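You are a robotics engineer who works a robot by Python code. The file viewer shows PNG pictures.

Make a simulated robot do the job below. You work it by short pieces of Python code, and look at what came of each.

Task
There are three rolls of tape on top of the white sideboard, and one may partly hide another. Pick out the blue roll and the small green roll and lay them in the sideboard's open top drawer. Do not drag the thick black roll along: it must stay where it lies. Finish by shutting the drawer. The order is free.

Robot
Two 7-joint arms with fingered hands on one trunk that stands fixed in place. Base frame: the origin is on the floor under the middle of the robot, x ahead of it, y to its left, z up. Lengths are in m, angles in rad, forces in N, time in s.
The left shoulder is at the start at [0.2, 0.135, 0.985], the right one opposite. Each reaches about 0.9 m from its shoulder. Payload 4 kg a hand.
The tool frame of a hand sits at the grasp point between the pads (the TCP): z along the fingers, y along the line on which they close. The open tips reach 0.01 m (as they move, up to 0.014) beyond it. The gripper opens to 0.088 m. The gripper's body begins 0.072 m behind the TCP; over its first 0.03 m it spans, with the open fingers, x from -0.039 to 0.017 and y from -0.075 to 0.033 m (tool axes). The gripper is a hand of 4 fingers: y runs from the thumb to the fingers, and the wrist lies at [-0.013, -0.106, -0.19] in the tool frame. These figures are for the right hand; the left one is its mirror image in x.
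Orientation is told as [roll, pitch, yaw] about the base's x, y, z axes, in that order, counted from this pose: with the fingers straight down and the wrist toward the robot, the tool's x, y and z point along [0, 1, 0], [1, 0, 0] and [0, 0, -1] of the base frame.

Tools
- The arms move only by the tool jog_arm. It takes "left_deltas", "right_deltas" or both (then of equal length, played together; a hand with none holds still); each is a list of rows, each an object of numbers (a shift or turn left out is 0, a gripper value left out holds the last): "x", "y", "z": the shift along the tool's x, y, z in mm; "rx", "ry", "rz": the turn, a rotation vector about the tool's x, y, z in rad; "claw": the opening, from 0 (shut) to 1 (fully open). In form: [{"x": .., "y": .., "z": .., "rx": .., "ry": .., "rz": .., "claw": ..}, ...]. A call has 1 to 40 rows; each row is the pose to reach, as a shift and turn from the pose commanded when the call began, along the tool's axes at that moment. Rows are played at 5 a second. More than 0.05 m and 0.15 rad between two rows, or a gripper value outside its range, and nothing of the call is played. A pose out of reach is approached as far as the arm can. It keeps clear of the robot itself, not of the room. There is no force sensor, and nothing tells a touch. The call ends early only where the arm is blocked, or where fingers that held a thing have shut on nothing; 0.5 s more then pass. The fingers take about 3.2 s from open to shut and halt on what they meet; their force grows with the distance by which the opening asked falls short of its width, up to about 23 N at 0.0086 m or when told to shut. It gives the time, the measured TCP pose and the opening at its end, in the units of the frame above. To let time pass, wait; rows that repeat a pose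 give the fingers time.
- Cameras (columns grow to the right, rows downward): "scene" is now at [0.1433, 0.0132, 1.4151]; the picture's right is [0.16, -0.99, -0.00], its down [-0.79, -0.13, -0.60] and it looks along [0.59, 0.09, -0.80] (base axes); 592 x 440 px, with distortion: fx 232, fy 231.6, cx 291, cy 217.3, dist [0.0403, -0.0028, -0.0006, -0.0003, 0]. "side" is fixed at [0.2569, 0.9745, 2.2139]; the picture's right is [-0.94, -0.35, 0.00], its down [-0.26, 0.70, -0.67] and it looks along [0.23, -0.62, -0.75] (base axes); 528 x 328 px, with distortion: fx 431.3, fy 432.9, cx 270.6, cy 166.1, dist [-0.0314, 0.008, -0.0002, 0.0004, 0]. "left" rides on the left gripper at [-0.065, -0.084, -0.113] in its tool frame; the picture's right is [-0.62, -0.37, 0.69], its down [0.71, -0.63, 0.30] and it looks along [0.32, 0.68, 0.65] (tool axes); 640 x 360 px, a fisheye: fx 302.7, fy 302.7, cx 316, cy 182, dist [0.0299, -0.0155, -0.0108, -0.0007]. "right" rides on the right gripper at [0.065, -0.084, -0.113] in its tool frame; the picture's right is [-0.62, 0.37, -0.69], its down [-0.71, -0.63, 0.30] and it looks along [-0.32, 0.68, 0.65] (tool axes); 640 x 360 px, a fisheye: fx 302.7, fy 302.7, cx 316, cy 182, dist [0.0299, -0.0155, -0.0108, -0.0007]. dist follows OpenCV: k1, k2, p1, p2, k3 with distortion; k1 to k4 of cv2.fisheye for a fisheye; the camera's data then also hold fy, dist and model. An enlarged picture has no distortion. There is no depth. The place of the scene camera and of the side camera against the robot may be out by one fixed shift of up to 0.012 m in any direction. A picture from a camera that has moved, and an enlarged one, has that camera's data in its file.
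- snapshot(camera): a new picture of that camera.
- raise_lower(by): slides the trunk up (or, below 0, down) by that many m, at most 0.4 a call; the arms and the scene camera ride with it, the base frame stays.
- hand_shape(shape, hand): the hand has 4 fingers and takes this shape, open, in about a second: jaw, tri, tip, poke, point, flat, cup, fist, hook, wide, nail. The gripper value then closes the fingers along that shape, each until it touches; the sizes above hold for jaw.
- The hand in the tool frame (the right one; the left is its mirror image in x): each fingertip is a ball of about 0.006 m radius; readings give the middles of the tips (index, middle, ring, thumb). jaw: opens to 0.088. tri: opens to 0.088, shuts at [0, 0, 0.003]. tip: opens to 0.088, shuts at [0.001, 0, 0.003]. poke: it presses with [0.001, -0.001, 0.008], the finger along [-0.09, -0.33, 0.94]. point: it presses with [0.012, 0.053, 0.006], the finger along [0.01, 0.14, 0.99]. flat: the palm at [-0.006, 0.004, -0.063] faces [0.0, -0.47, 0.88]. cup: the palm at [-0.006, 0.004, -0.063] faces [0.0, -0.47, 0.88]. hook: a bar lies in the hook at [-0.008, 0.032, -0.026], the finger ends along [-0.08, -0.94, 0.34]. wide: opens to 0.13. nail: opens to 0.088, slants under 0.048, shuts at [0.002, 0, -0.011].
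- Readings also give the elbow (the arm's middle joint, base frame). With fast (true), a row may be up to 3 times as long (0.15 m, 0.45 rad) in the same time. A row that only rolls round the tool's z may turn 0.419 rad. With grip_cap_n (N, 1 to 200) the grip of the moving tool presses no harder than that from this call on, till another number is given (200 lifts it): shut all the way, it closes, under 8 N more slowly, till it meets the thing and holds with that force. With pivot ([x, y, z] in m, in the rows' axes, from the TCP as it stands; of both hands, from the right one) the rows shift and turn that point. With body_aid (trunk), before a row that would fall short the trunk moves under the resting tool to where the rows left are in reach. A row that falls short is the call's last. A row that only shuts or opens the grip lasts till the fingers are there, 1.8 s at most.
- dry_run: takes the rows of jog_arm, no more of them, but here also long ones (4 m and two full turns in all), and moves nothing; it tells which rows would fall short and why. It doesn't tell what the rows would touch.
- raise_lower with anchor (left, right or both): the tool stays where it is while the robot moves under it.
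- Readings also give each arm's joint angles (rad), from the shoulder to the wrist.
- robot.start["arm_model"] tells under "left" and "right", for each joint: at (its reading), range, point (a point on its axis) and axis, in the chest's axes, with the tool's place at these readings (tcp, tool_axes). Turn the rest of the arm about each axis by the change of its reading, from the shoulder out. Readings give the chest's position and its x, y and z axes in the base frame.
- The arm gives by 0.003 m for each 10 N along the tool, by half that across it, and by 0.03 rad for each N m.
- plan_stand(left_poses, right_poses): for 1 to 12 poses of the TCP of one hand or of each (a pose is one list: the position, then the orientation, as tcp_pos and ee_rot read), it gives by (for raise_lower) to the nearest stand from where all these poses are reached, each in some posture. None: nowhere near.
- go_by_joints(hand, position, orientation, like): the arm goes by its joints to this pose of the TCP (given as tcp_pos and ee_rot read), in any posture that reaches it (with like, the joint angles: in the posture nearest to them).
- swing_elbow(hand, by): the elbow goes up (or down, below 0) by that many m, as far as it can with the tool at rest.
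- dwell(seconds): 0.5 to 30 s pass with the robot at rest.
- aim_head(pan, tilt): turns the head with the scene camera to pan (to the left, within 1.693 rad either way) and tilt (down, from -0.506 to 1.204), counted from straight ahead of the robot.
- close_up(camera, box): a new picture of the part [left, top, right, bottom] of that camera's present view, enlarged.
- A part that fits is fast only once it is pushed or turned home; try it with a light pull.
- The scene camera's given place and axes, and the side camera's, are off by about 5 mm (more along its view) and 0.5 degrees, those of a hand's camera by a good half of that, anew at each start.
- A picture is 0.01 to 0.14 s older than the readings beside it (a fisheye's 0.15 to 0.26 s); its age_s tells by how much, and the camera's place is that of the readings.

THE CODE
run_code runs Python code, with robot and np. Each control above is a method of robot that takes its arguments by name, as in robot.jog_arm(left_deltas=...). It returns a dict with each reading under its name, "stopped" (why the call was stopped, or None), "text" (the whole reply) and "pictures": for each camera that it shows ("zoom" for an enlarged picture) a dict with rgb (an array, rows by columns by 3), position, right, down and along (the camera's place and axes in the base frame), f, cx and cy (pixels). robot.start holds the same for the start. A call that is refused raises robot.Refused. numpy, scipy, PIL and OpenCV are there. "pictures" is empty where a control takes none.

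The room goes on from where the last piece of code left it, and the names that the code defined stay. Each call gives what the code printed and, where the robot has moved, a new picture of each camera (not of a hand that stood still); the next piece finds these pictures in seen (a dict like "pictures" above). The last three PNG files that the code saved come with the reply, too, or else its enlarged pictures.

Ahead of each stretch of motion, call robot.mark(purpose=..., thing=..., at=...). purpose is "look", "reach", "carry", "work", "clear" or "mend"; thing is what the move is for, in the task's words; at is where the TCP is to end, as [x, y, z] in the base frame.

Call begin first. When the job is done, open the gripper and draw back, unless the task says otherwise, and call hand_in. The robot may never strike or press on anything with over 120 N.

Request:
begin()

```text
The code runs in /workdir/runs/start0.
clock: 0.0
left_tcp_pos: [0.4923, 0.1471, 1.0703]
left_ee_rot: [0.001, 0.001, 0.001]
left_opening: 0.0875
left_shape: jaw
left_fingertips: [[-0.0053, 0.0492, 0.0015], [0.0085, 0.05, 0.0027], [0.0233, 0.0502, 0.0003], [0.0, -0.0505, 0.0017]]
left_joint angles: [0.03, -0.468, -0.066, 2.346, 0.049, 0.62, -0.127]
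left_elbow: [0.0691, 0.1351, 1.3216]
right_tcp_pos: [0.4385, -0.274, 1.0636]
right_ee_rot: [0.0, 0.0, -0.001]
right_opening: 0.0877
right_shape: jaw
right_fingertips: [[0.0044, 0.049, 0.0025], [-0.0085, 0.0504, 0.0032], [-0.0226, 0.0498, 0.0], [0.0001, -0.0505, 0.0006]]
right_joint angles: [0.607, -0.426, -0.171, 2.337, 0.518, 0.81, -1.063]
right_elbow: [0.1001, -0.0737, 1.3279]
trunk travel left (down, up): [-0.44, 0.33]
chest position: [0.2001, -0.0004, 0.9841]
chest axes: [[1.0, 0.0, -0.0008], [0.0, 1.0, 0.0], [0.0008, 0.0, 1.0]]
head pan, tilt: [0.159, 0.929]
at 0 s; pictures: scene, right, left, side
```

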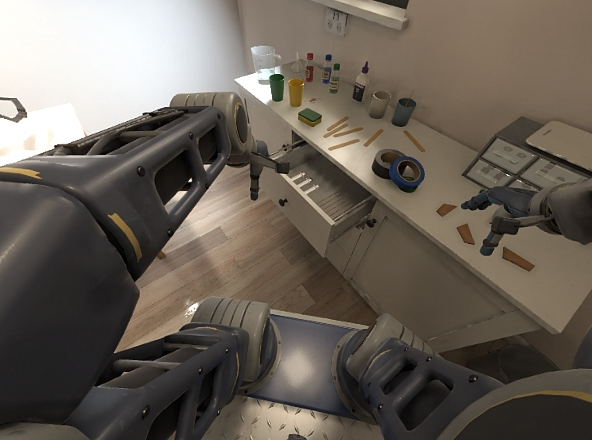

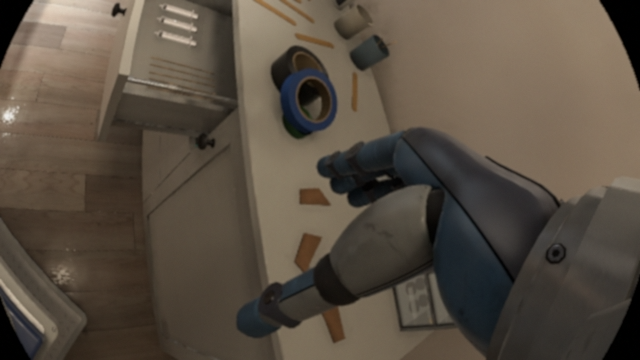

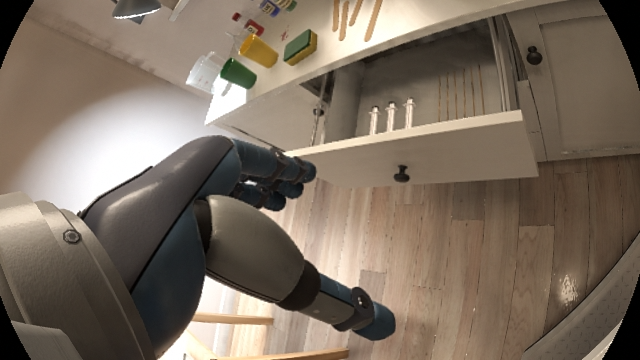

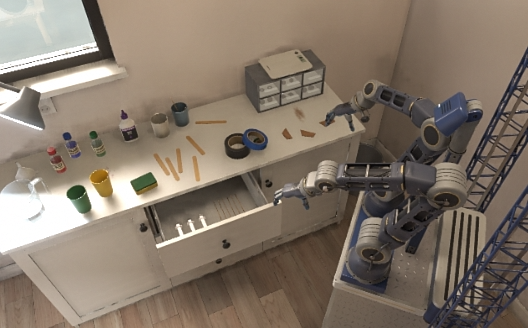

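```python
from PIL import Image
print(robot.start.keys())
for k,v in robot.start['pictures'].items():
    print(k, {a:(b if a!='rgb' else b.shape) for a,b in v.items()})
print(robot.start['arm_model'])
z1=robot.close_up(camera='scene',box=[355,130,445,205])
z2=robot.close_up(camera='side',box=[205,110,290,170])
z3=robot.close_up(camera='right',box=[250,30,370,150])
for z in (z1,z2,z3):
    print(z['text']); print({a:(b if a!='rgb' else b.shape) for a,b in z['pictures']['zoom'].items()})
```

```text
dict_keys(['stopped', 'text', 'clock', 'left_tcp_pos', 'left_ee_rot', 'left_opening', 'left_shape', 'left_fingertips', 'left_joint angles', 'left_elbow', 'right_tcp_pos', 'right_ee_rot', 'right_opening', 'right_shape', 'right_fingertips', 'right_joint angles', 'right_elbow', 'trunk travel left (down, up)', 'chest position', 'chest axes', 'head pan, tilt', 'pictures', 'arm_model'])
scene {'position': array([0.1433, 0.0132, 1.4151]), 'right': array([ 1.583e-01, -9.874e-01, -1.000e-04]), 'down': array([-0.7915, -0.1268, -0.5979]), 'along': array([ 0.5904,  0.0948, -0.8016]), 'f': 232.0, 'cx': 291.0, 'cy': 217.3, 'fy': 231.6, 'dist': array([ 0.0403, -0.0028, -0.0006, -0.0003,  0.    ]), 'model': 'radial', 'age_s': 0.019, 'rgb': (440, 592, 3)}
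right {'position': array([ 0.3549, -0.2106,  1.177 ]), 'right': array([ 0.3669, -0.6211,  0.6927]), 'down': array([-0.6315, -0.713 , -0.3047]), 'along': array([ 0.6831, -0.3256, -0.6537]), 'f': 302.7, 'cx': 316.0, 'cy': 182.0, 'fy': 302.7, 'dist': array([ 0.0299, -0.0155, -0.0108, -0.0007]), 'model': 'fisheye', 'age_s': 0.256, 'rgb': (360, 640, 3)}
left {'position': array([0.4083, 0.082 , 1.1842]), 'right': array([-0.3676, -0.6204, -0.6929]), 'down': array([-0.6312,  0.7136, -0.3041]), 'along': array([ 0.683 ,  0.3255, -0.6539]), 'f': 302.7, 'cx': 316.0, 'cy': 182.0, 'fy': 302.7, 'dist': array([ 0.0299, -0.0155, -0.0108, -0.0007]), 'model': 'fisheye', 'age_s': 0.228, 'rgb': (360, 640, 3)}
side {'position': array([0.2569, 0.9745, 2.2139]), 'right': array([-0.9368, -0.3499,  0.    ]), 'down': array([-0.2608,  0.6982, -0.6667]), 'along': array([ 0.2333, -0.6245, -0.7454]), 'f': 431.3, 'cx': 270.6, 'cy': 166.1, 'fy': 432.9, 'dist': array([-0.0314,  0.008 , -0.0002,  0.0004,  0.    ]), 'model': 'radial', 'age_s': 0.03, 'rgb': (328, 528, 3)}
{'left': {'at': [0.0288, -0.46862, -0.06562, 2.34642, 0.04974, 0.62029, -0.12828], 'range': [[-2.16421, 2.16421], [-1.46608, 2.05949], [-2.56563, 2.56563], [0.03491, 2.56563], [-2.86234, 2.86234], [-2.00713, 2.00713], [-3.00197, 3.00197]], 'point': [[-0.0007, 0.135, -0.1496], [-0.0008, 0.135, 0.0004], [-0.0497, 0.1336, 0.0969], [-0.1309, 0.1337, 0.3386], [-0.0226, 0.1433, 0.3429], [0.1839, 0.1595, 0.2772], [0.2261, 0.1595, 0.2214]], 'axis': [[-0.0008, 0.0, 1.0], [-0.0288, 0.9996, 0.0], [0.4521, 0.013, -0.8919], [-0.0873, 0.9957, -0.0297], [-0.9504, -0.0743, 0.3022], [-0.102, 0.9918, -0.0771], [-0.6024, 0.0001, 0.7982]], 'slides': [False, False, False, False, False, False, False], 'tcp': [0.29, 0.1469, 0.0875], 'tool_axes': [[0.0, 1.0, 0.0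], [1.0, 0.0, 0.0007], [0.0007, 0.0, -1.0]]}, 'right': {'at': [0.60685, -0.42638, -0.17191, 2.33769, 0.51766, 0.81036, -1.06256], 'range': [[-2.16421, 2.16421], [-1.46608, 2.05949], [-2.56563, 2.56563], [0.03491, 2.56563], [-2.86234, 2.86234], [-2.00713, 2.00713], [-3.00197, 3.00197]], 'point': [[-0.0007, -0.135, -0.1496], [-0.0008, -0.135, 0.0004], [-0.0376, -0.1095, 0.0988], [-0.0998, -0.0741, 0.3436], [-0.0213, -0.1493, 0.3438], [0.1301, -0.2869, 0.2704], [0.1722, -0.2869, 0.2145]], 'axis': [[0.0008, 0.0, -1.0], [0.5702, 0.8215, 0.0004], [-0.3405, 0.2359, 0.9102], [0.6897, 0.7206, 0.0713], [0.6964, -0.6332, -0.3377], [0.6974, 0.4863, 0.5264], [0.6025, -0.0002, -0.7981]], 'slides': [False, False, False, False, False, False, False], 'tcp': [0.2361, -0.2743, 0.0806], 'tool_axes': [[0.0003, 1.0, 0.0001], [1.0, -0.0003, 0.0008], [0.0008, 0.0001, -1.0]]}}
5.96 times; it has an f, cx and cy of its own
{'position': array([0.1433, 0.0132, 1.4151]), 'right': array([ 1.583e-01, -9.874e-01, -1.000e-04]), 'down': array([-0.7915, -0.1268, -0.5979]), 'along': array([ 0.5904,  0.0948, -0.8016]), 'f': 1381.7, 'cx': -344.4, 'cy': 515.9, 'age_s': 0.019, 'rgb': (444, 592, 3)}
5.49 times; it has an f, cx and cy of its own
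{'position': array([0.2569, 0.9745, 2.2139]), 'right': array([-0.9368, -0.3499,  0.    ]), 'down': array([-0.2608,  0.6982, -0.6667]), 'along': array([ 0.2333, -0.6245, -0.7454]), 'f': 2368.3, 'cx': 391.0, 'cy': 307.1, 'age_s': 0.03, 'rgb': (328, 528, 3)}
4.72 times; it has an f, cx and cy of its own
{'position': array([ 0.3549, -0.2106,  1.177 ]), 'right': array([ 0.3669, -0.6211,  0.6927]), 'down': array([-0.6315, -0.713 , -0.3047]), 'along': array([ 0.6831, -0.3256, -0.6537]), 'f': 1428.2, 'cx': 352.0, 'cy': 791.0, 'age_s': 0.256, 'rgb': (640, 640, 3)}
at 0 s; pictures: 002_zoom.png, 003_zoom.png, 004_zoom.png
```

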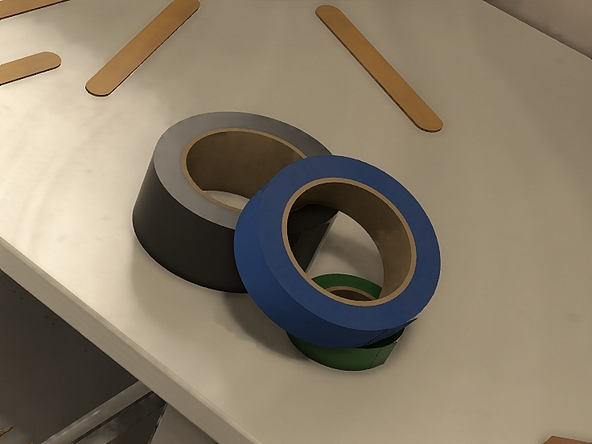

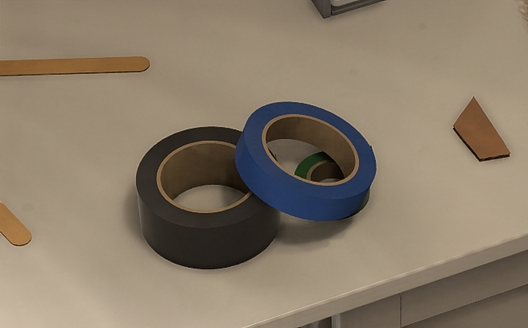

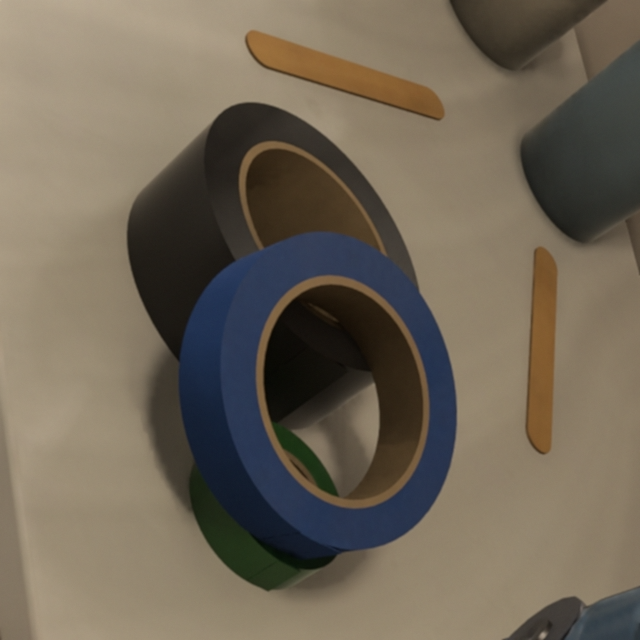

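```python
Z1,Z2,Z3=[z['pictures']['zoom'] for z in (z1,z2,z3)]
S0=robot.start['pictures']
D1=robot.close_up(camera='scene',box=[255,115,405,275])['pictures']['zoom']
D2=robot.close_up(camera='side',box=[130,160,310,290])['pictures']['zoom']
D3=robot.close_up(camera='left',box=[270,0,570,210])['pictures']['zoom']
for z in (D1,D2,D3):print({a:(b if a!='rgb' else b.shape) for a,b in z.items()})
```

```text
{'position': array([0.1433, 0.0132, 1.4151]), 'right': array([ 1.583e-01, -9.874e-01, -1.000e-04]), 'down': array([-0.7915, -0.1268, -0.5979]), 'along': array([ 0.5904,  0.0948, -0.8016]), 'f': 647.0, 'cx': 188.5, 'cy': 283.1, 'age_s': 0.019, 'rgb': (444, 592, 3)}
{'position': array([0.2569, 0.9745, 2.2139]), 'right': array([-0.9368, -0.3499,  0.    ]), 'down': array([-0.2608,  0.6982, -0.6667]), 'along': array([ 0.2333, -0.6245, -0.7454]), 'f': 1086.6, 'cx': 392.4, 'cy': 15.4, 'age_s': 0.03, 'rgb': (328, 528, 3)}
{'position': array([0.4083, 0.082 , 1.1842]), 'right': array([-0.3676, -0.6204, -0.6929]), 'down': array([-0.6312,  0.7136, -0.3041]), 'along': array([ 0.683 ,  0.3255, -0.6539]), 'f': 417.7, 'cx': 72.0, 'cy': 497.8, 'age_s': 0.228, 'rgb': (640, 640, 3)}
at 0 s; pictures: 005_zoom.png, 006_zoom.png, 007_zoom.png
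```

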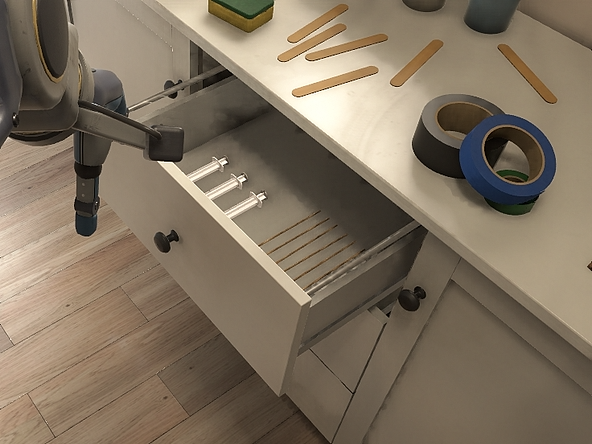

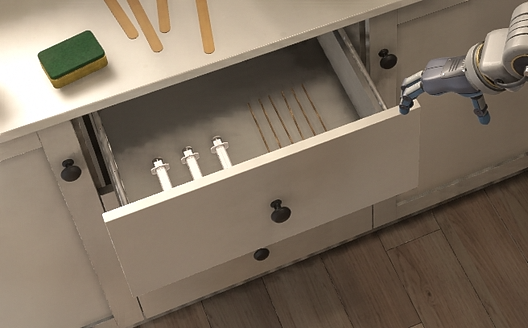

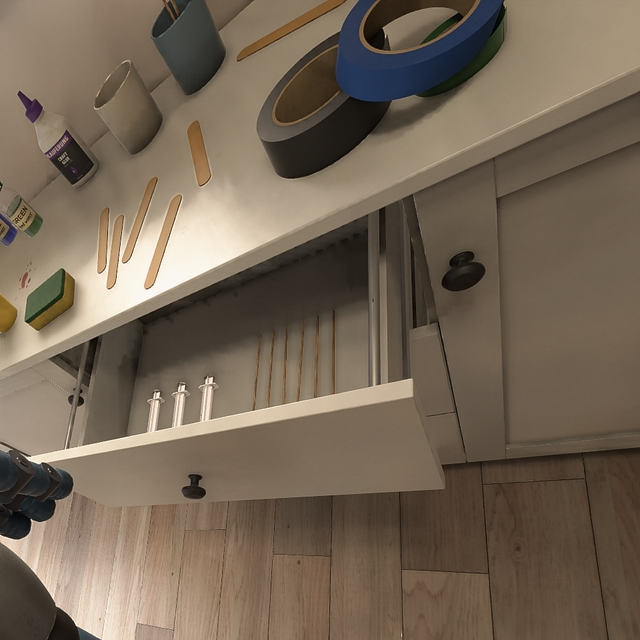

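```python
import cv2
from scipy.optimize import least_squares
from scipy.spatial.transform import Rotation as Rot
np.set_printoptions(precision=4,suppress=True,linewidth=150)
def camR(c): return np.array([c['right'],c['down'],c['along']]).T
def ray(c,u,v):
    fx=c['f'];fy=c.get('fy',fx)
    K=np.array([[fx,0,c['cx']],[0,fy,c['cy']],[0,0,1.]])
    p=np.array([[[u,v]]],float)
    if 'dist' in c:
        if c['model']=='fisheye': q=cv2.fisheye.undistortPoints(p,K,np.array(c['dist'],float))[0,0]
        else: q=cv2.undistortPoints(p,K,np.array(c['dist'],float))[0,0]
    else: q=[(u-c['cx'])/fx,(v-c['cy'])/fy]
    d=camR(c)@np.array([q[0],q[1],1.]); return np.array(c['position'],float),d/np.linalg.norm(d)
def proj(c,P):
    P=np.atleast_2d(P).astype(float); q=(P-c['position'])@camR(c)
    fx=c['f'];fy=c.get('fy',fx)
    K=np.array([[fx,0,c['cx']],[0,fy,c['cy']],[0,0,1.]])
    if 'dist' in c:
        if c['model']=='fisheye': return cv2.fisheye.projectPoints(q[None],np.zeros(3),np.zeros(3),K,np.array(c['dist'],float))[0][0]
        return cv2.projectPoints(q,np.zeros(3),np.zeros(3),K,np.array(c['dist'],float))[0][:,0]
    return np.c_[fx*q[:,0]/q[:,2]+c['cx'],fy*q[:,1]/q[:,2]+c['cy']]
def tri(*obs):
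    A=np.zeros((3,3));b=np.zeros(3)
    for c,u,v in obs:
        o,d=ray(c,u,v);M=np.eye(3)-np.outer(d,d);A+=M;b+=M@o
    P=np.linalg.solve(A,b)
    e=[np.linalg.norm(np.cross(P-ray(c,u,v)[0],ray(c,u,v)[1])) for c,u,v in obs]
    return P,np.array(e)
def onz(c,u,v,z):
    o,d=ray(c,u,v);return o+d*(z-o[2])/d[2]
print('knob',tri((D1,162,242),(D2,281,214),(D3,193,492)))
print('door knob',tri((D1,408,300),(D2,388,61),(D3,463,276)))
print('front top right (outer)',tri((D1,301,305),(D2,419,107),(D3,413,397)))
print('front bot right',tri((D1,279,396),(D2,418,187),(D3,444,488)))
print('stick A near end',tri((Z1,435,128),(Z2,146,64),(Z3,540,449)))
print('stick A far end',tri((Z1,324,9),(Z3,541,251),(D3,240,57)))
print('stick B end',tri((Z1,94,91),(Z2,24,241),(Z3,251,40),(D3,204,183),(D1,394,83)))
print('syr3 end',tri((D1,262,196),(D2,216,139),(D3,210,379)))
print('syr1 end',tri((D1,223,161),(D2,158,162),(D3,157,394)))
print('skewer r end',tri((D2,302,83),(D3,334,310)))
print('skewer l end',tri((D1,321,211),(D2,248,102),(D3,260,335)))
print('stick C end',tri((D1,295,93),(D2,209,51),(D3,148,286)))
```

```text
knob (array([0.7565, 0.1574, 0.6771]), array([0.0056, 0.0005, 0.0056]))
door knob (array([ 0.7078, -0.2049,  0.6754]), array([0.0023, 0.0019, 0.004 ]))
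front top right (outer) (array([ 0.5928, -0.0449,  0.7889]), array([0.0038, 0.0016, 0.0049]))
front bot right (array([ 0.5911, -0.044 ,  0.5562]), array([0.0051, 0.0028, 0.005 ]))
stick A near end (array([ 0.9902, -0.3834,  0.8224]), array([0.0038, 0.0012, 0.0029]))
stick A far end (array([ 1.119 , -0.3225,  0.8231]), array([0.0067, 0.0035, 0.0038]))
stick B end (array([ 0.9946, -0.1542,  0.8229]), array([0.0056, 0.0005, 0.005 , 0.0064, 0.0052]))
syr3 end (array([0.9554, 0.0161, 0.5974]), array([0.0034, 0.0026, 0.0051]))
syr1 end (array([1.0307, 0.0955, 0.5986]), array([0.004 , 0.0004, 0.0043]))
skewer r end (array([ 0.8602, -0.1546,  0.6019]), array([0.0015, 0.0015]))
skewer l end (array([ 0.943 , -0.0868,  0.5894]), array([0.0049, 0.0014, 0.0061]))
stick C end (array([ 0.9533, -0.0109,  0.819 ]), array([0.0051, 0.001 , 0.0059]))
at 0 s; pictures: none, as the robot has not moved
```

```python
def cu(cam,box): return robot.close_up(camera=cam,box=box)['pictures']['zoom']
A1=cu('scene',[315,100,435,190])
A2=cu('side',[140,105,280,192])
A3=cu('right',[240,0,390,150])
```

```text
at 0 s; pictures: 008_zoom.png, 009_zoom.png, 010_zoom.png
```

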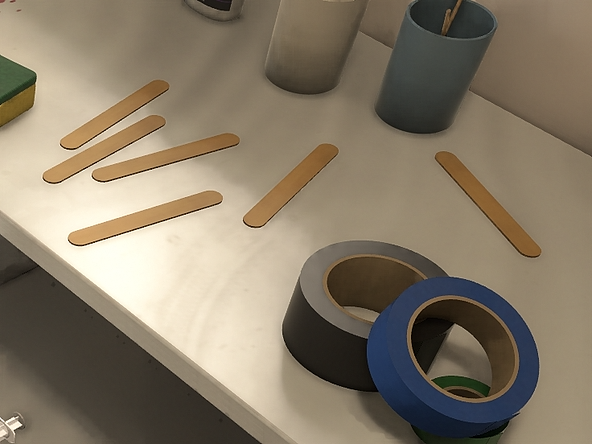

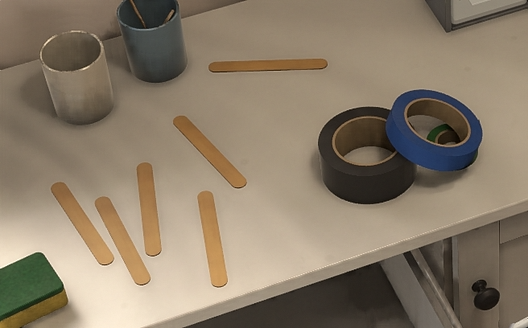

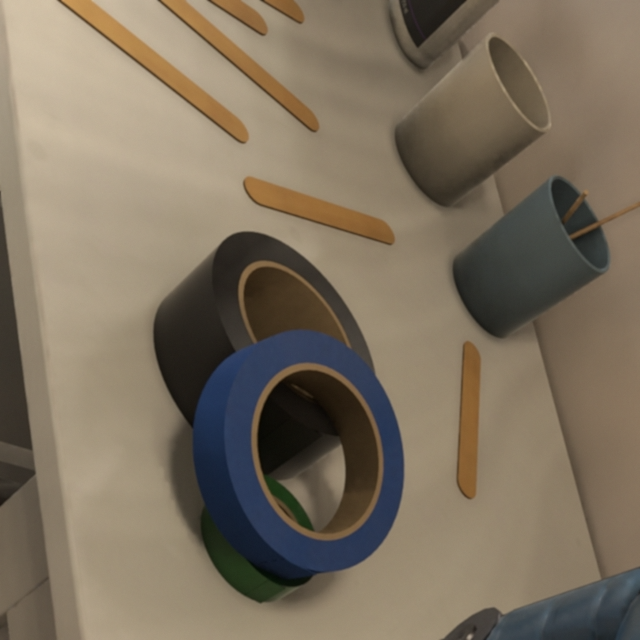

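```python
B1=cu('scene',[425,180,555,280])
B2=cu('side',[265,90,365,152])
B3=cu('right',[230,140,410,350])
```

```text
at 0 s; pictures: 011_zoom.png, 012_zoom.png, 013_zoom.png
```

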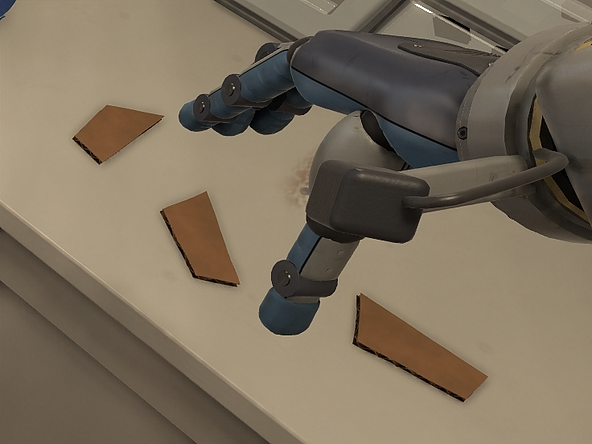

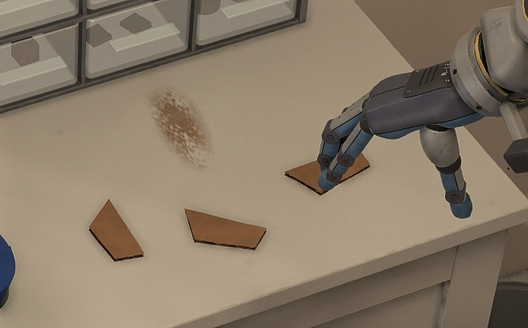

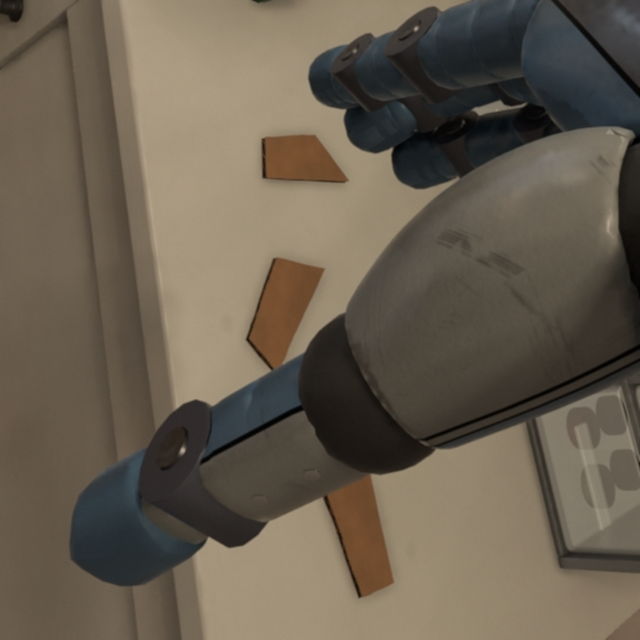

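```python
camname={}
for n,l in (('scene',[Z1,D1,A1,B1,S0['scene']]),('side',[Z2,D2,A2,B2,S0['side']]),('right',[Z3,A3,B3,S0['right']]),('left',[D3,S0['left']])):
    for c in l: c['name']=n
pts=[ # (group, obs)
('s',[(A1,438,152),(A2,209,67),(A3,470,341),(D3,238,59)]),
('s',[(A1,538,256),(A2,327,64),(A3,469,499)]),
('s',[(A1,247,226),(A2,243,187),(A3,245,182),(D3,205,186)]),
('s',[(A1,335,145),(A2,176,117),(A3,394,239),(D3,194,121)]),
('s',[(A1,69,240),(A2,219,287),(D3,147,289)]),
('s',[(A1,222,197),(A2,205,191),(A3,246,141),(D3,179,194)]),
('s',[(A1,93,176),(A2,153,256),(D3,124,263)]),
('s',[(A1,239,138),(A2,144,163),(A3,317,130),(D3,155,177)]),
('s',[(A1,44,180),(A2,146,284),(D3,110,289)]),
('s',[(A1,165,119),(A2,99,197),(A3,266,33),(D3,122,214)]),
('s',[(A1,62,146),(A2,110,264),(D3,99,273)]),
('s',[(A1,168,83),(A2,54,183),(A3,302,22),(D3,106,207)]),
('h',[(B1,164,116),(B2,108,199),(B3,347,180)]),
('h',[(B1,107,105),(B2,89,228),(B3,315,135)]),
('h',[(B1,73,137),(B2,114,258),(B3,265,138)]),
('h',[(B1,101,160),(B2,143,253),(B3,266,177)]),
('h',[(B1,207,192),(B2,185,209),(B3,324,269)]),
('h',[(B1,163,209),(B2,195,239),(B3,275,258)]),
('h',[(B1,195,275),(B2,254,247),(B3,249,338)]),
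('h',[(B1,239,284),(B2,266,228)]),
('h',[(B1,360,293),(B2,286,171)]),
('h',[(B1,466,399),(B2,369,165),(B3,361,596)]),
('f',[(D1,162,242),(D2,281,214),(D3,193,492)]),
('f',[(D1,408,300),(D2,388,61),(D3,463,276)]),
('f',[(D1,301,305),(D2,419,107),(D3,413,397)]),
('f',[(D1,279,396),(D2,418,187),(D3,444,488)]),
('f',[(D1,262,196),(D2,216,139),(D3,210,379)]),
('f',[(D1,223,161),(D2,158,162),(D3,157,394)]),
('f',[(D1,321,211),(D2,248,102),(D3,260,335)]),
]
names=['scene','side','right','left']
def adj(c,x):
    d=dict(c);Rm=Rot.from_rotvec(x[3:]).as_matrix()
    d['position']=np.array(c['position'])+x[:3]
    for k in ('right','down','along'): d[k]=Rm@np.array(c[k])
    return d
P0=np.array([tri(*o)[0] for g,o in pts])
sig={'scene':(0.008,0.009),'side':(0.008,0.009),'right':(0.002,0.005),'left':(0.002,0.005)}
def res(x):
    C={n:x[6*i:6*i+6] for i,n in enumerate(names)};zs,zh=x[24:26];P=x[26:].reshape(-1,3);r=[]
    for n in names: r+=list(C[n][:3]/sig[n][0])+list(C[n][3:]/sig[n][1])
    for (g,o),p in zip(pts,P):
        for c,u,v in o: r+=list((proj(adj(c,C[c['name']]),p)[0]-[u,v])/1.2)
        if g=='s': r.append((p[2]-zs)/0.0005)
        if g=='h': r.append((p[2]-zh)/0.0005)
    r.append((zh-zs-0.002)/0.002)
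    return np.array(r)
x0=np.r_[np.zeros(24),0.822,0.824,P0.ravel()]
sol=least_squares(res,x0,loss='soft_l1')
CORR={n:sol.x[6*i:6*i+6] for i,n in enumerate(names)}
print(CORR,sol.x[24:26],np.sqrt(np.mean(sol.fun**2)));print(sol.x[26:].reshape(-1,3))
def fix(c,n=None): return adj(c,CORR[n or c['name']])
print('thumb',tri((fix(B1),284,316),(fix(B2),462,210)))
print('index',tri((fix(B1),193,117),(fix(B2),326,183)))
```

```text
{'scene': array([-0.0019,  0.0071,  0.0044,  0.0002, -0.0011,  0.0031]), 'side': array([-0.0006,  0.0013, -0.0021,  0.0014, -0.0035, -0.0008]), 'right': array([-0.0006,  0.0002, -0.0004,  0.0035, -0.0012, -0.0001]), 'left': array([ 0.0008, -0.0006,  0.0003, -0.0011, -0.002 ,  0.0011])} [0.8222 0.8242] 0.5785132521761337
[[ 1.1293 -0.3191  0.8225]
 [ 0.9921 -0.3825  0.8221]
 [ 0.9956 -0.1478  0.8224]
 [ 1.1259 -0.2296  0.8221]
 [ 0.9517 -0.0018  0.8221]
 [ 1.0332 -0.1278  0.8222]
 [ 1.0436 -0.0167  0.8222]
 [ 1.1238 -0.144   0.8221]
 [ 1.0306  0.0245  0.8223]
 [ 1.1449 -0.0772  0.8221]
 [ 1.084   0.0127  0.8224]
 [ 1.2067 -0.0793  0.8219]
 [ 0.713  -0.435   0.8242]
 [ 0.7175 -0.3962  0.8242]
 [ 0.6831 -0.3666  0.824 ]
 [ 0.6623 -0.381   0.8242]
 [ 0.6453 -0.4474  0.8242]
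 [ 0.6249 -0.4133  0.8242]
 [ 0.5736 -0.4216  0.8241]
 [ 0.5706 -0.4479  0.8242]
 [ 0.5756 -0.5238  0.8242]
 [ 0.5067 -0.5599  0.8241]
 [ 0.7592  0.1619  0.6775]
 [ 0.7085 -0.1993  0.6798]
 [ 0.5941 -0.0403  0.7911]
 [ 0.5945 -0.0403  0.5558]
 [ 0.9578  0.0208  0.5988]
 [ 1.033   0.1002  0.6009]
 [ 0.9447 -0.0817  0.5924]]
thumb (array([ 0.3879, -0.2749,  1.0598]), array([0.0005, 0.0005]))
index (array([ 0.4893, -0.2686,  1.0589]), array([0.0002, 0.0002]))
at 0 s; pictures: none, as the robot has not moved
```

```python
def frame(n):
    n=n/np.linalg.norm(n);a=np.cross([0,1,0],n);a/=np.linalg.norm(a);return a,np.cross(n,a),n
def circ(c,n,r,N=360):
    a,b,n=frame(np.array(n,float));t=np.linspace(0,2*np.pi,N,endpoint=False)
    return c+r*(np.outer(np.cos(t),a)+np.outer(np.sin(t),b))
def dcirc(cam,c,n,r,uv):
    q=proj(cam,circ(c,n,r));out=[]
    cen=q.mean(0)
    for p in uv:
        p=np.array(p,float);i=np.argmin(((q-p)**2).sum(1));t=q[(i+1)%len(q)]-q[i-1];t/=np.linalg.norm(t);nn=np.array([t[1],-t[0]])
        out.append((p-q[i])@nn)
    return out
F1,F2,F3,F4=fix(Z1),fix(Z2),fix(Z3),fix(D3)
blue={'to':[(F1,[(330,155),(380,169),(420,207),(440,262),(425,306),(375,330),(300,304),(261,225)]),(F2,[(288,101),(330,112),(365,143),(376,172),(330,199),(270,172),(244,130)]),(F3,[(322,232),(390,260),(440,330),(456,410),(430,500),(360,549),(270,500),(222,380),(250,275)])],
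'ti':[(F1,[(335,181),(287,227),(364,302),(412,257)]),(F2,[(295,117),(266,138),(325,183),(355,163)]),(F3,[(328,284),(264,372),(352,500),(422,410)])],
'bo':[(F1,[(234,245),(255,300),(300,337),(345,348)]),(F2,[(236,160),(265,199),(320,221)]),(F3,[(180,380),(200,470),(250,535)]),(F4,[(372,101),(345,92)])]}
def rb(x):
    c=x[:3];n=np.array([x[3],x[4],1.]);n/=np.linalg.norm(n);R,r,h=x[5:8];o=[]
    for cam,uv in blue['to']: o+=dcirc(cam,c+n*h/2,n,R,uv)
    for cam,uv in blue['ti']: o+=dcirc(cam,c+n*h/2,n,r,uv)
    for cam,uv in blue['bo']: o+=dcirc(cam,c-n*h/2,n,R,uv)
    return np.array(o)
c0=tri((F1,350,241),(F2,310,150),(F3,342,391));print(c0)
sb=least_squares(rb,np.r_[c0[0]-[0,0,.012],-0.2,-0.2,0.055,0.038,0.024],loss='soft_l1',x_scale=0.01,diff_step=1e-4)
print('blue',sb.x,np.abs(sb.fun).max(),sb.fun.std())
black={'to':[(F1,[(230,112),(180,122),(153,160),(180,205),(300,129)]),(F2,[(205,126),(150,149),(136,182),(200,228)]),(F3,[(250,102),(205,150),(330,140),(400,238)]),(F4,[(258,128),(300,65)])],
'ti':[(F1,[(235,131),(186,163),(220,204)]),(F2,[(205,143),(160,180),(205,210)]),(F3,[(272,149),(246,190),(350,200)]),(F4,[(275,111)])],
'bo':[(F1,[(133,222),(160,267),(225,292)]),(F2,[(210,269),(160,254),(265,249)]),(F3,[(128,245),(150,315)]),(F4,[(295,178),(340,160)])]}
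ZT=0.8203
def rk(x,M):
    c=np.array([x[0],x[1],ZT]);n=np.array([0,0,1.]);R,r,h=x[2:5];o=[]
    for cam,uv in M['to']: o+=dcirc(cam,c+n*h,n,R,uv)
    for cam,uv in M['ti']: o+=dcirc(cam,c+n*h,n,r,uv)
    for cam,uv in M['bo']: o+=dcirc(cam,c,n,R,uv)
    return np.array(o)
p=onz(F2,207,177,0.868)
sk=least_squares(rk,[p[0],p[1],0.055,0.038,0.048],args=(black,),loss='soft_l1',x_scale=0.01,diff_step=1e-4)
print('black',sk.x,np.abs(sk.fun).max(),sk.fun.std())
green={'to':[(F1,[(340,273),(315,278),(375,284),(360,349),(395,338)]),(F2,[(297,166),(315,153)]),(F3,[(290,430),(325,470),(310,569)])],
'ti':[(F1,[(345,290),(365,294)]),(F2,[(311,174),(325,164)])],
'bo':[(F1,[(345,370),(310,359),(380,364)]),(F3,[(190,495),(215,550),(265,588)]),(F4,[(430,96),(470,77)])]}
p=onz(F1,348,312,0.839)
sg=least_squares(rk,[p[0],p[1],0.03,0.016,0.019],args=(green,),loss='soft_l1',x_scale=0.01,diff_step=1e-4)
print('green',sg.x,np.abs(sg.fun).max(),sg.fun.std())
def overlay(cam,curves,fn,s=2):
    im=cv2.resize(cam['rgb'],None,fx=s,fy=s,interpolation=cv2.INTER_CUBIC).copy()
    for P,col in curves:
        for u,v in proj(cam,P):
            if abs(u)<5000 and abs(v)<5000: cv2.circle(im,(int(round((u+.5)*s-.5)),int(round((v+.5)*s-.5))),1,col,-1)
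    Image.fromarray(im).save(fn)
def ringc(c,n,R,r,h,col):
    n=np.array(n,float);return [(circ(c+n*h/2,n,R,90),col),(circ(c+n*h/2,n,r,60),col),(circ(c-n*h/2,n,R,90),col)]
cB=sb.x[:3];nB=np.array([*sb.x[3:5],1]);nB/=np.linalg.norm(nB)
cK=np.array([*sk.x[:2],ZT+sk.x[4]/2]);cG=np.array([*sg.x[:2],ZT+sg.x[4]/2])
cur=ringc(cB,nB,*sb.x[5:],(255,255,0))+ringc(cK,[0,0,1],*sk.x[2:],(255,0,0))+ringc(cG,[0,0,1],*sg.x[2:],(0,255,255))
for i,c in enumerate((F1,F2,F3)): overlay(c,cur,f'o{i}.png')
print(nB,np.degrees(np.arccos(nB[2])))
```

```text
(array([ 0.7959, -0.273 ,  0.8818]), array([0.0014, 0.0005, 0.001 ]))
blue [ 0.7997 -0.2711  0.8709 -0.3262 -0.2224  0.0555  0.038   0.0255] 3.6646006686901584 1.333427207106034
black [ 0.8678 -0.229   0.0569  0.0378  0.0486] 3.665287124201561 1.5491869308209165
green [ 0.786  -0.2897  0.0305  0.0163  0.0192] 2.798091645567986 1.2736414447215005
[-0.3034 -0.2069  0.9301] 21.543285878195885
at 0 s; pictures: o0.png, o1.png, o2.png
```

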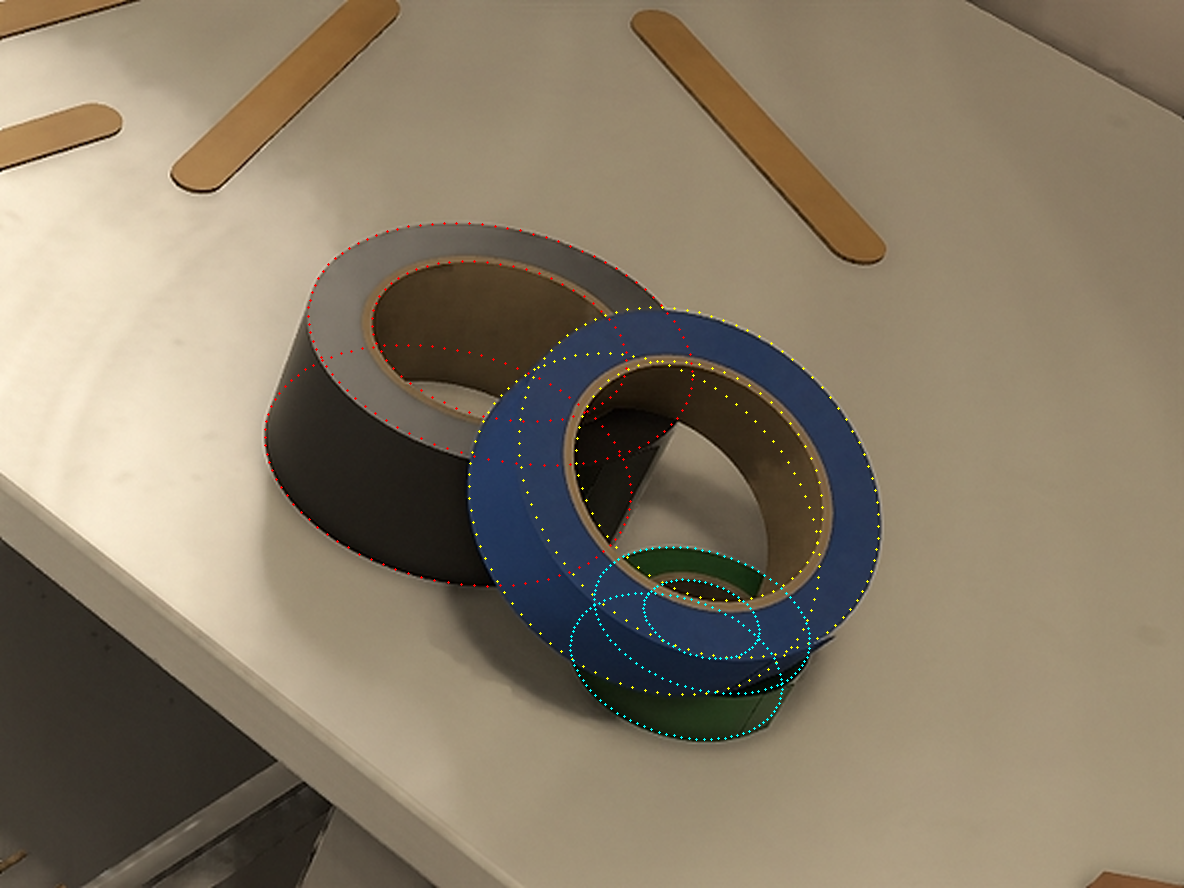

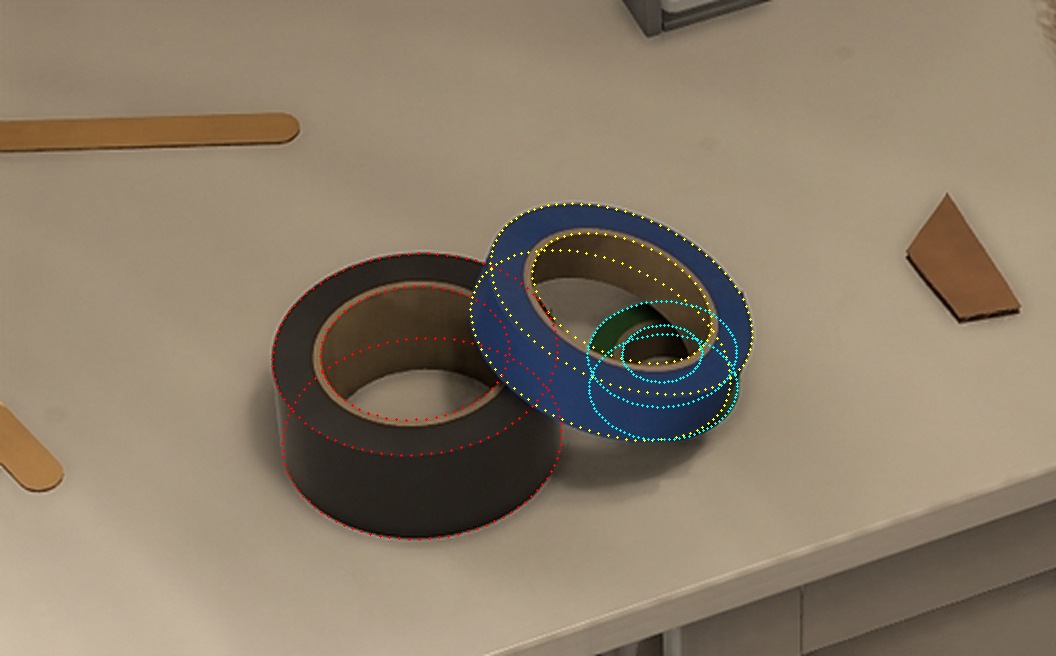

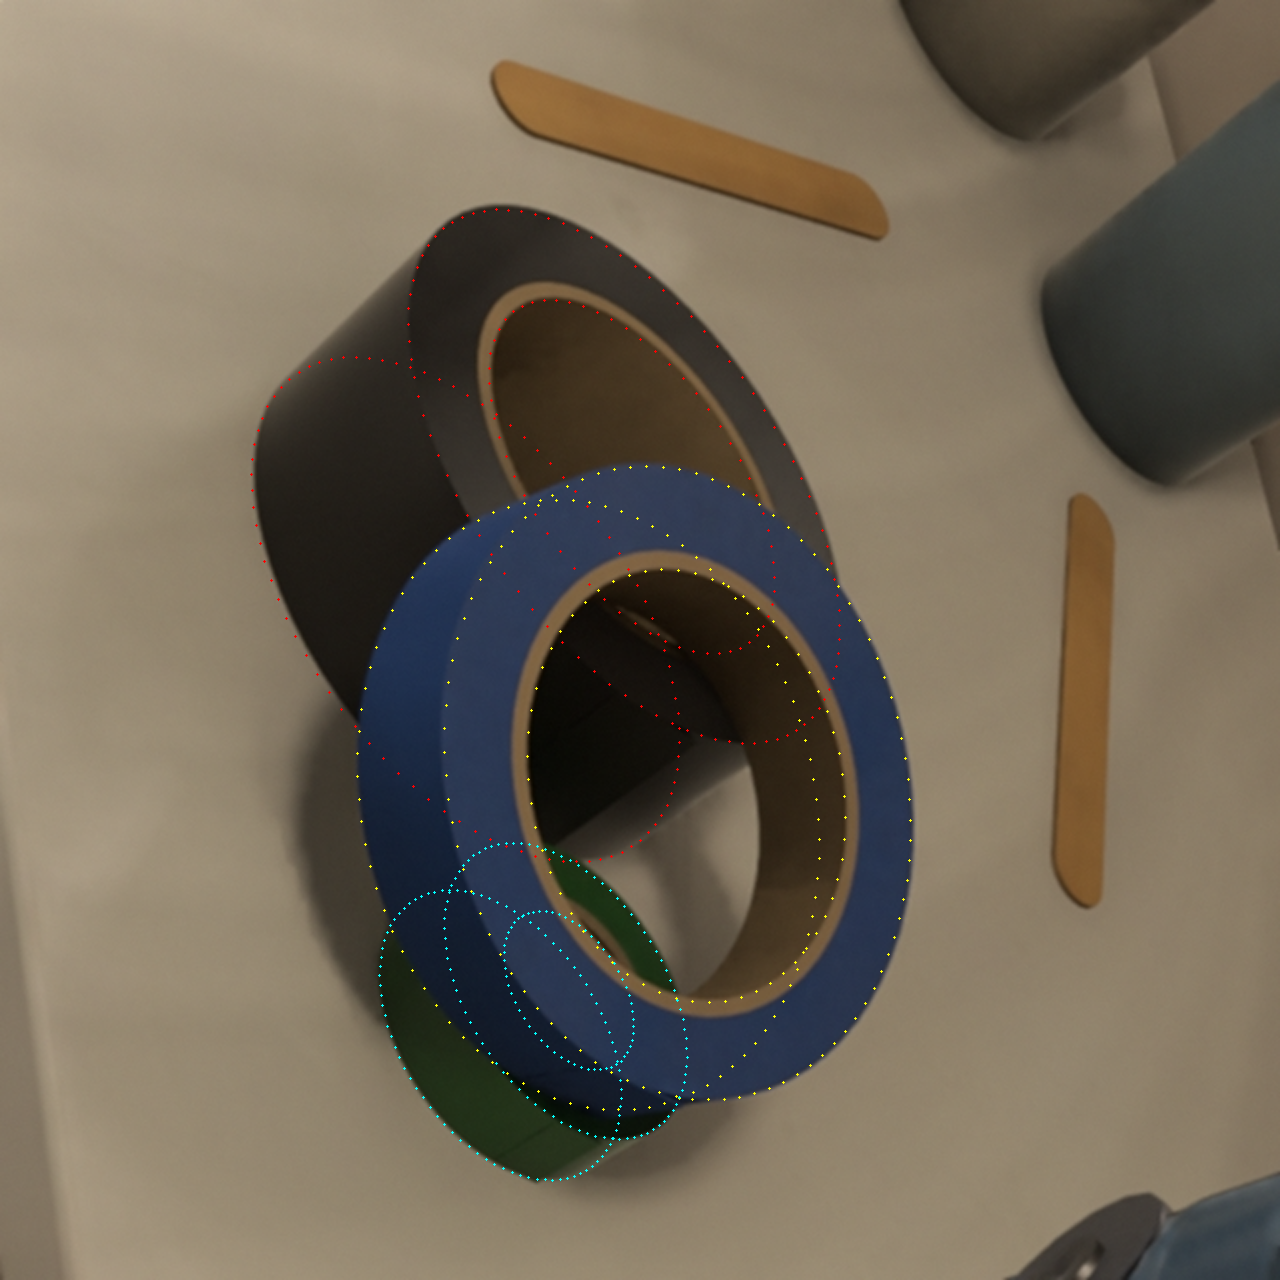

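```python
G1,G2,G3=fix(D1),fix(D2),fix(D3)
E=[onz(fix(A1),0,213,ZT),onz(fix(A1),291,441,ZT),onz(fix(B1),0,201,ZT),onz(fix(B1),306,443,ZT),onz(G2,0,132,ZT),onz(fix(A2),527,199,ZT),onz(G3,0,367,ZT),onz(G3,639,70,ZT),onz(fix(B3),122,0,ZT),onz(fix(B3),208,639,ZT)]
E=np.array(E);print(E)
m=E.mean(0);u,s,vt=np.linalg.svd(E-m);U=vt[0]*np.sign(vt[0][0]);print(U,np.degrees(np.arctan2(U[1],U[0])))
W=np.array([U[1],-U[0],0]) # into sideboard
def sw(P): P=np.array(P);return np.stack([P@U,P@W,P[...,2]],-1)
def ws(u,w,z): return U*u+W*w+np.array([0,0,z])
print(sw(E))
PP=sol.x[26:].reshape(-1,3)
print(sw(PP[22:]))
print('blue',sw(cB),'green',sw(cG),'black',sw(cK))
zf=0.791
print('front top', sw([onz(G2,103,213,zf),onz(G2,105,222,zf),onz(G2,416,99,zf),onz(G2,419,107,zf),onz(G3,412,379,zf),onz(G3,413,397,zf),onz(G1,311,297,zf),onz(G1,301,305,zf)]))
def ortho(cam,z,u0,u1,w0,w1,s=1600):
    uu,ww=np.meshgrid(np.arange(u1,u0,-1/s),np.arange(w1,w0,-1/s))
    P=uu[...,None]*U+ww[...,None]*W+np.array([0,0,z])
    q=proj(cam,P.reshape(-1,3)).reshape(*uu.shape,2).astype(np.float32)
    im=cv2.remap(cam['rgb'],q[...,0],q[...,1],cv2.INTER_CUBIC)
    for a in np.arange(np.ceil(u0*20)/20,u1,0.05):
        x=int((u1-a)*s);cv2.line(im,(x,0),(x,im.shape[0]),(0,255,255),1);cv2.putText(im,f'{a:.2f}',(x+2,12),0,0.4,(255,255,0))
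    for a in np.arange(np.ceil(w0*20)/20,w1,0.05):
        y=int((w1-a)*s);cv2.line(im,(0,y),(im.shape[1],y),(0,255,255),1);cv2.putText(im,f'{a:.2f}',(2,y-2),0,0.4,(255,255,0))
    return im
for i,c in enumerate((G1,G2,G3)): Image.fromarray(ortho(c,0.59,0.35,0.95,0.40,0.95)).save(f'o{i}.png')
```

```text
[[ 0.9813  0.058   0.8203]
 [ 0.7502 -0.1735  0.8203]
 [ 0.6172 -0.3057  0.8203]
 [ 0.4635 -0.4578  0.8203]
 [ 1.188   0.2551  0.8203]
 [ 0.675  -0.2479  0.8203]
 [ 1.1952  0.2557  0.8203]
 [ 0.6464 -0.2737  0.8203]
 [ 0.6767 -0.2481  0.8203]
 [ 0.4455 -0.4783  0.8203]]
[ 0.7135  0.7007 -0.    ] 44.481654821761055
[[ 0.7407  0.6462  0.8203]
 [ 0.4137  0.6494  0.8203]
 [ 0.2262  0.6506  0.8203]
 [ 0.0099  0.6514  0.8203]
 [ 1.0264  0.6504  0.8203]
 [ 0.3079  0.6498  0.8203]
 [ 1.0319  0.655   0.8203]
 [ 0.2694  0.6482  0.8203]
 [ 0.309   0.6512  0.8203]
 [-0.0172  0.6534  0.8203]]
[[0.6551 0.4164 0.6775]
 [0.3659 0.6386 0.6798]
 [0.3957 0.445  0.7911]
 [0.3959 0.4453 0.5558]
 [0.698  0.6563 0.5988]
 [0.8072 0.6523 0.6009]
 [0.6167 0.7202 0.5924]]
blue [0.3806 0.7537 0.8709] green [0.3578 0.7574 0.8299] black [0.4587 0.7714 0.8446]
front top [[0.9157 0.4596 0.791 ]
 [0.9167 0.443  0.791 ]
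 [0.3936 0.4617 0.791 ]
 [0.3961 0.4449 0.791 ]
 [0.396  0.4618 0.791 ]
 [0.3955 0.4449 0.791 ]
 [0.398  0.4629 0.791 ]
 [0.3961 0.4455 0.791 ]]
at 0 s; pictures: o0.png, o1.png, o2.png
```

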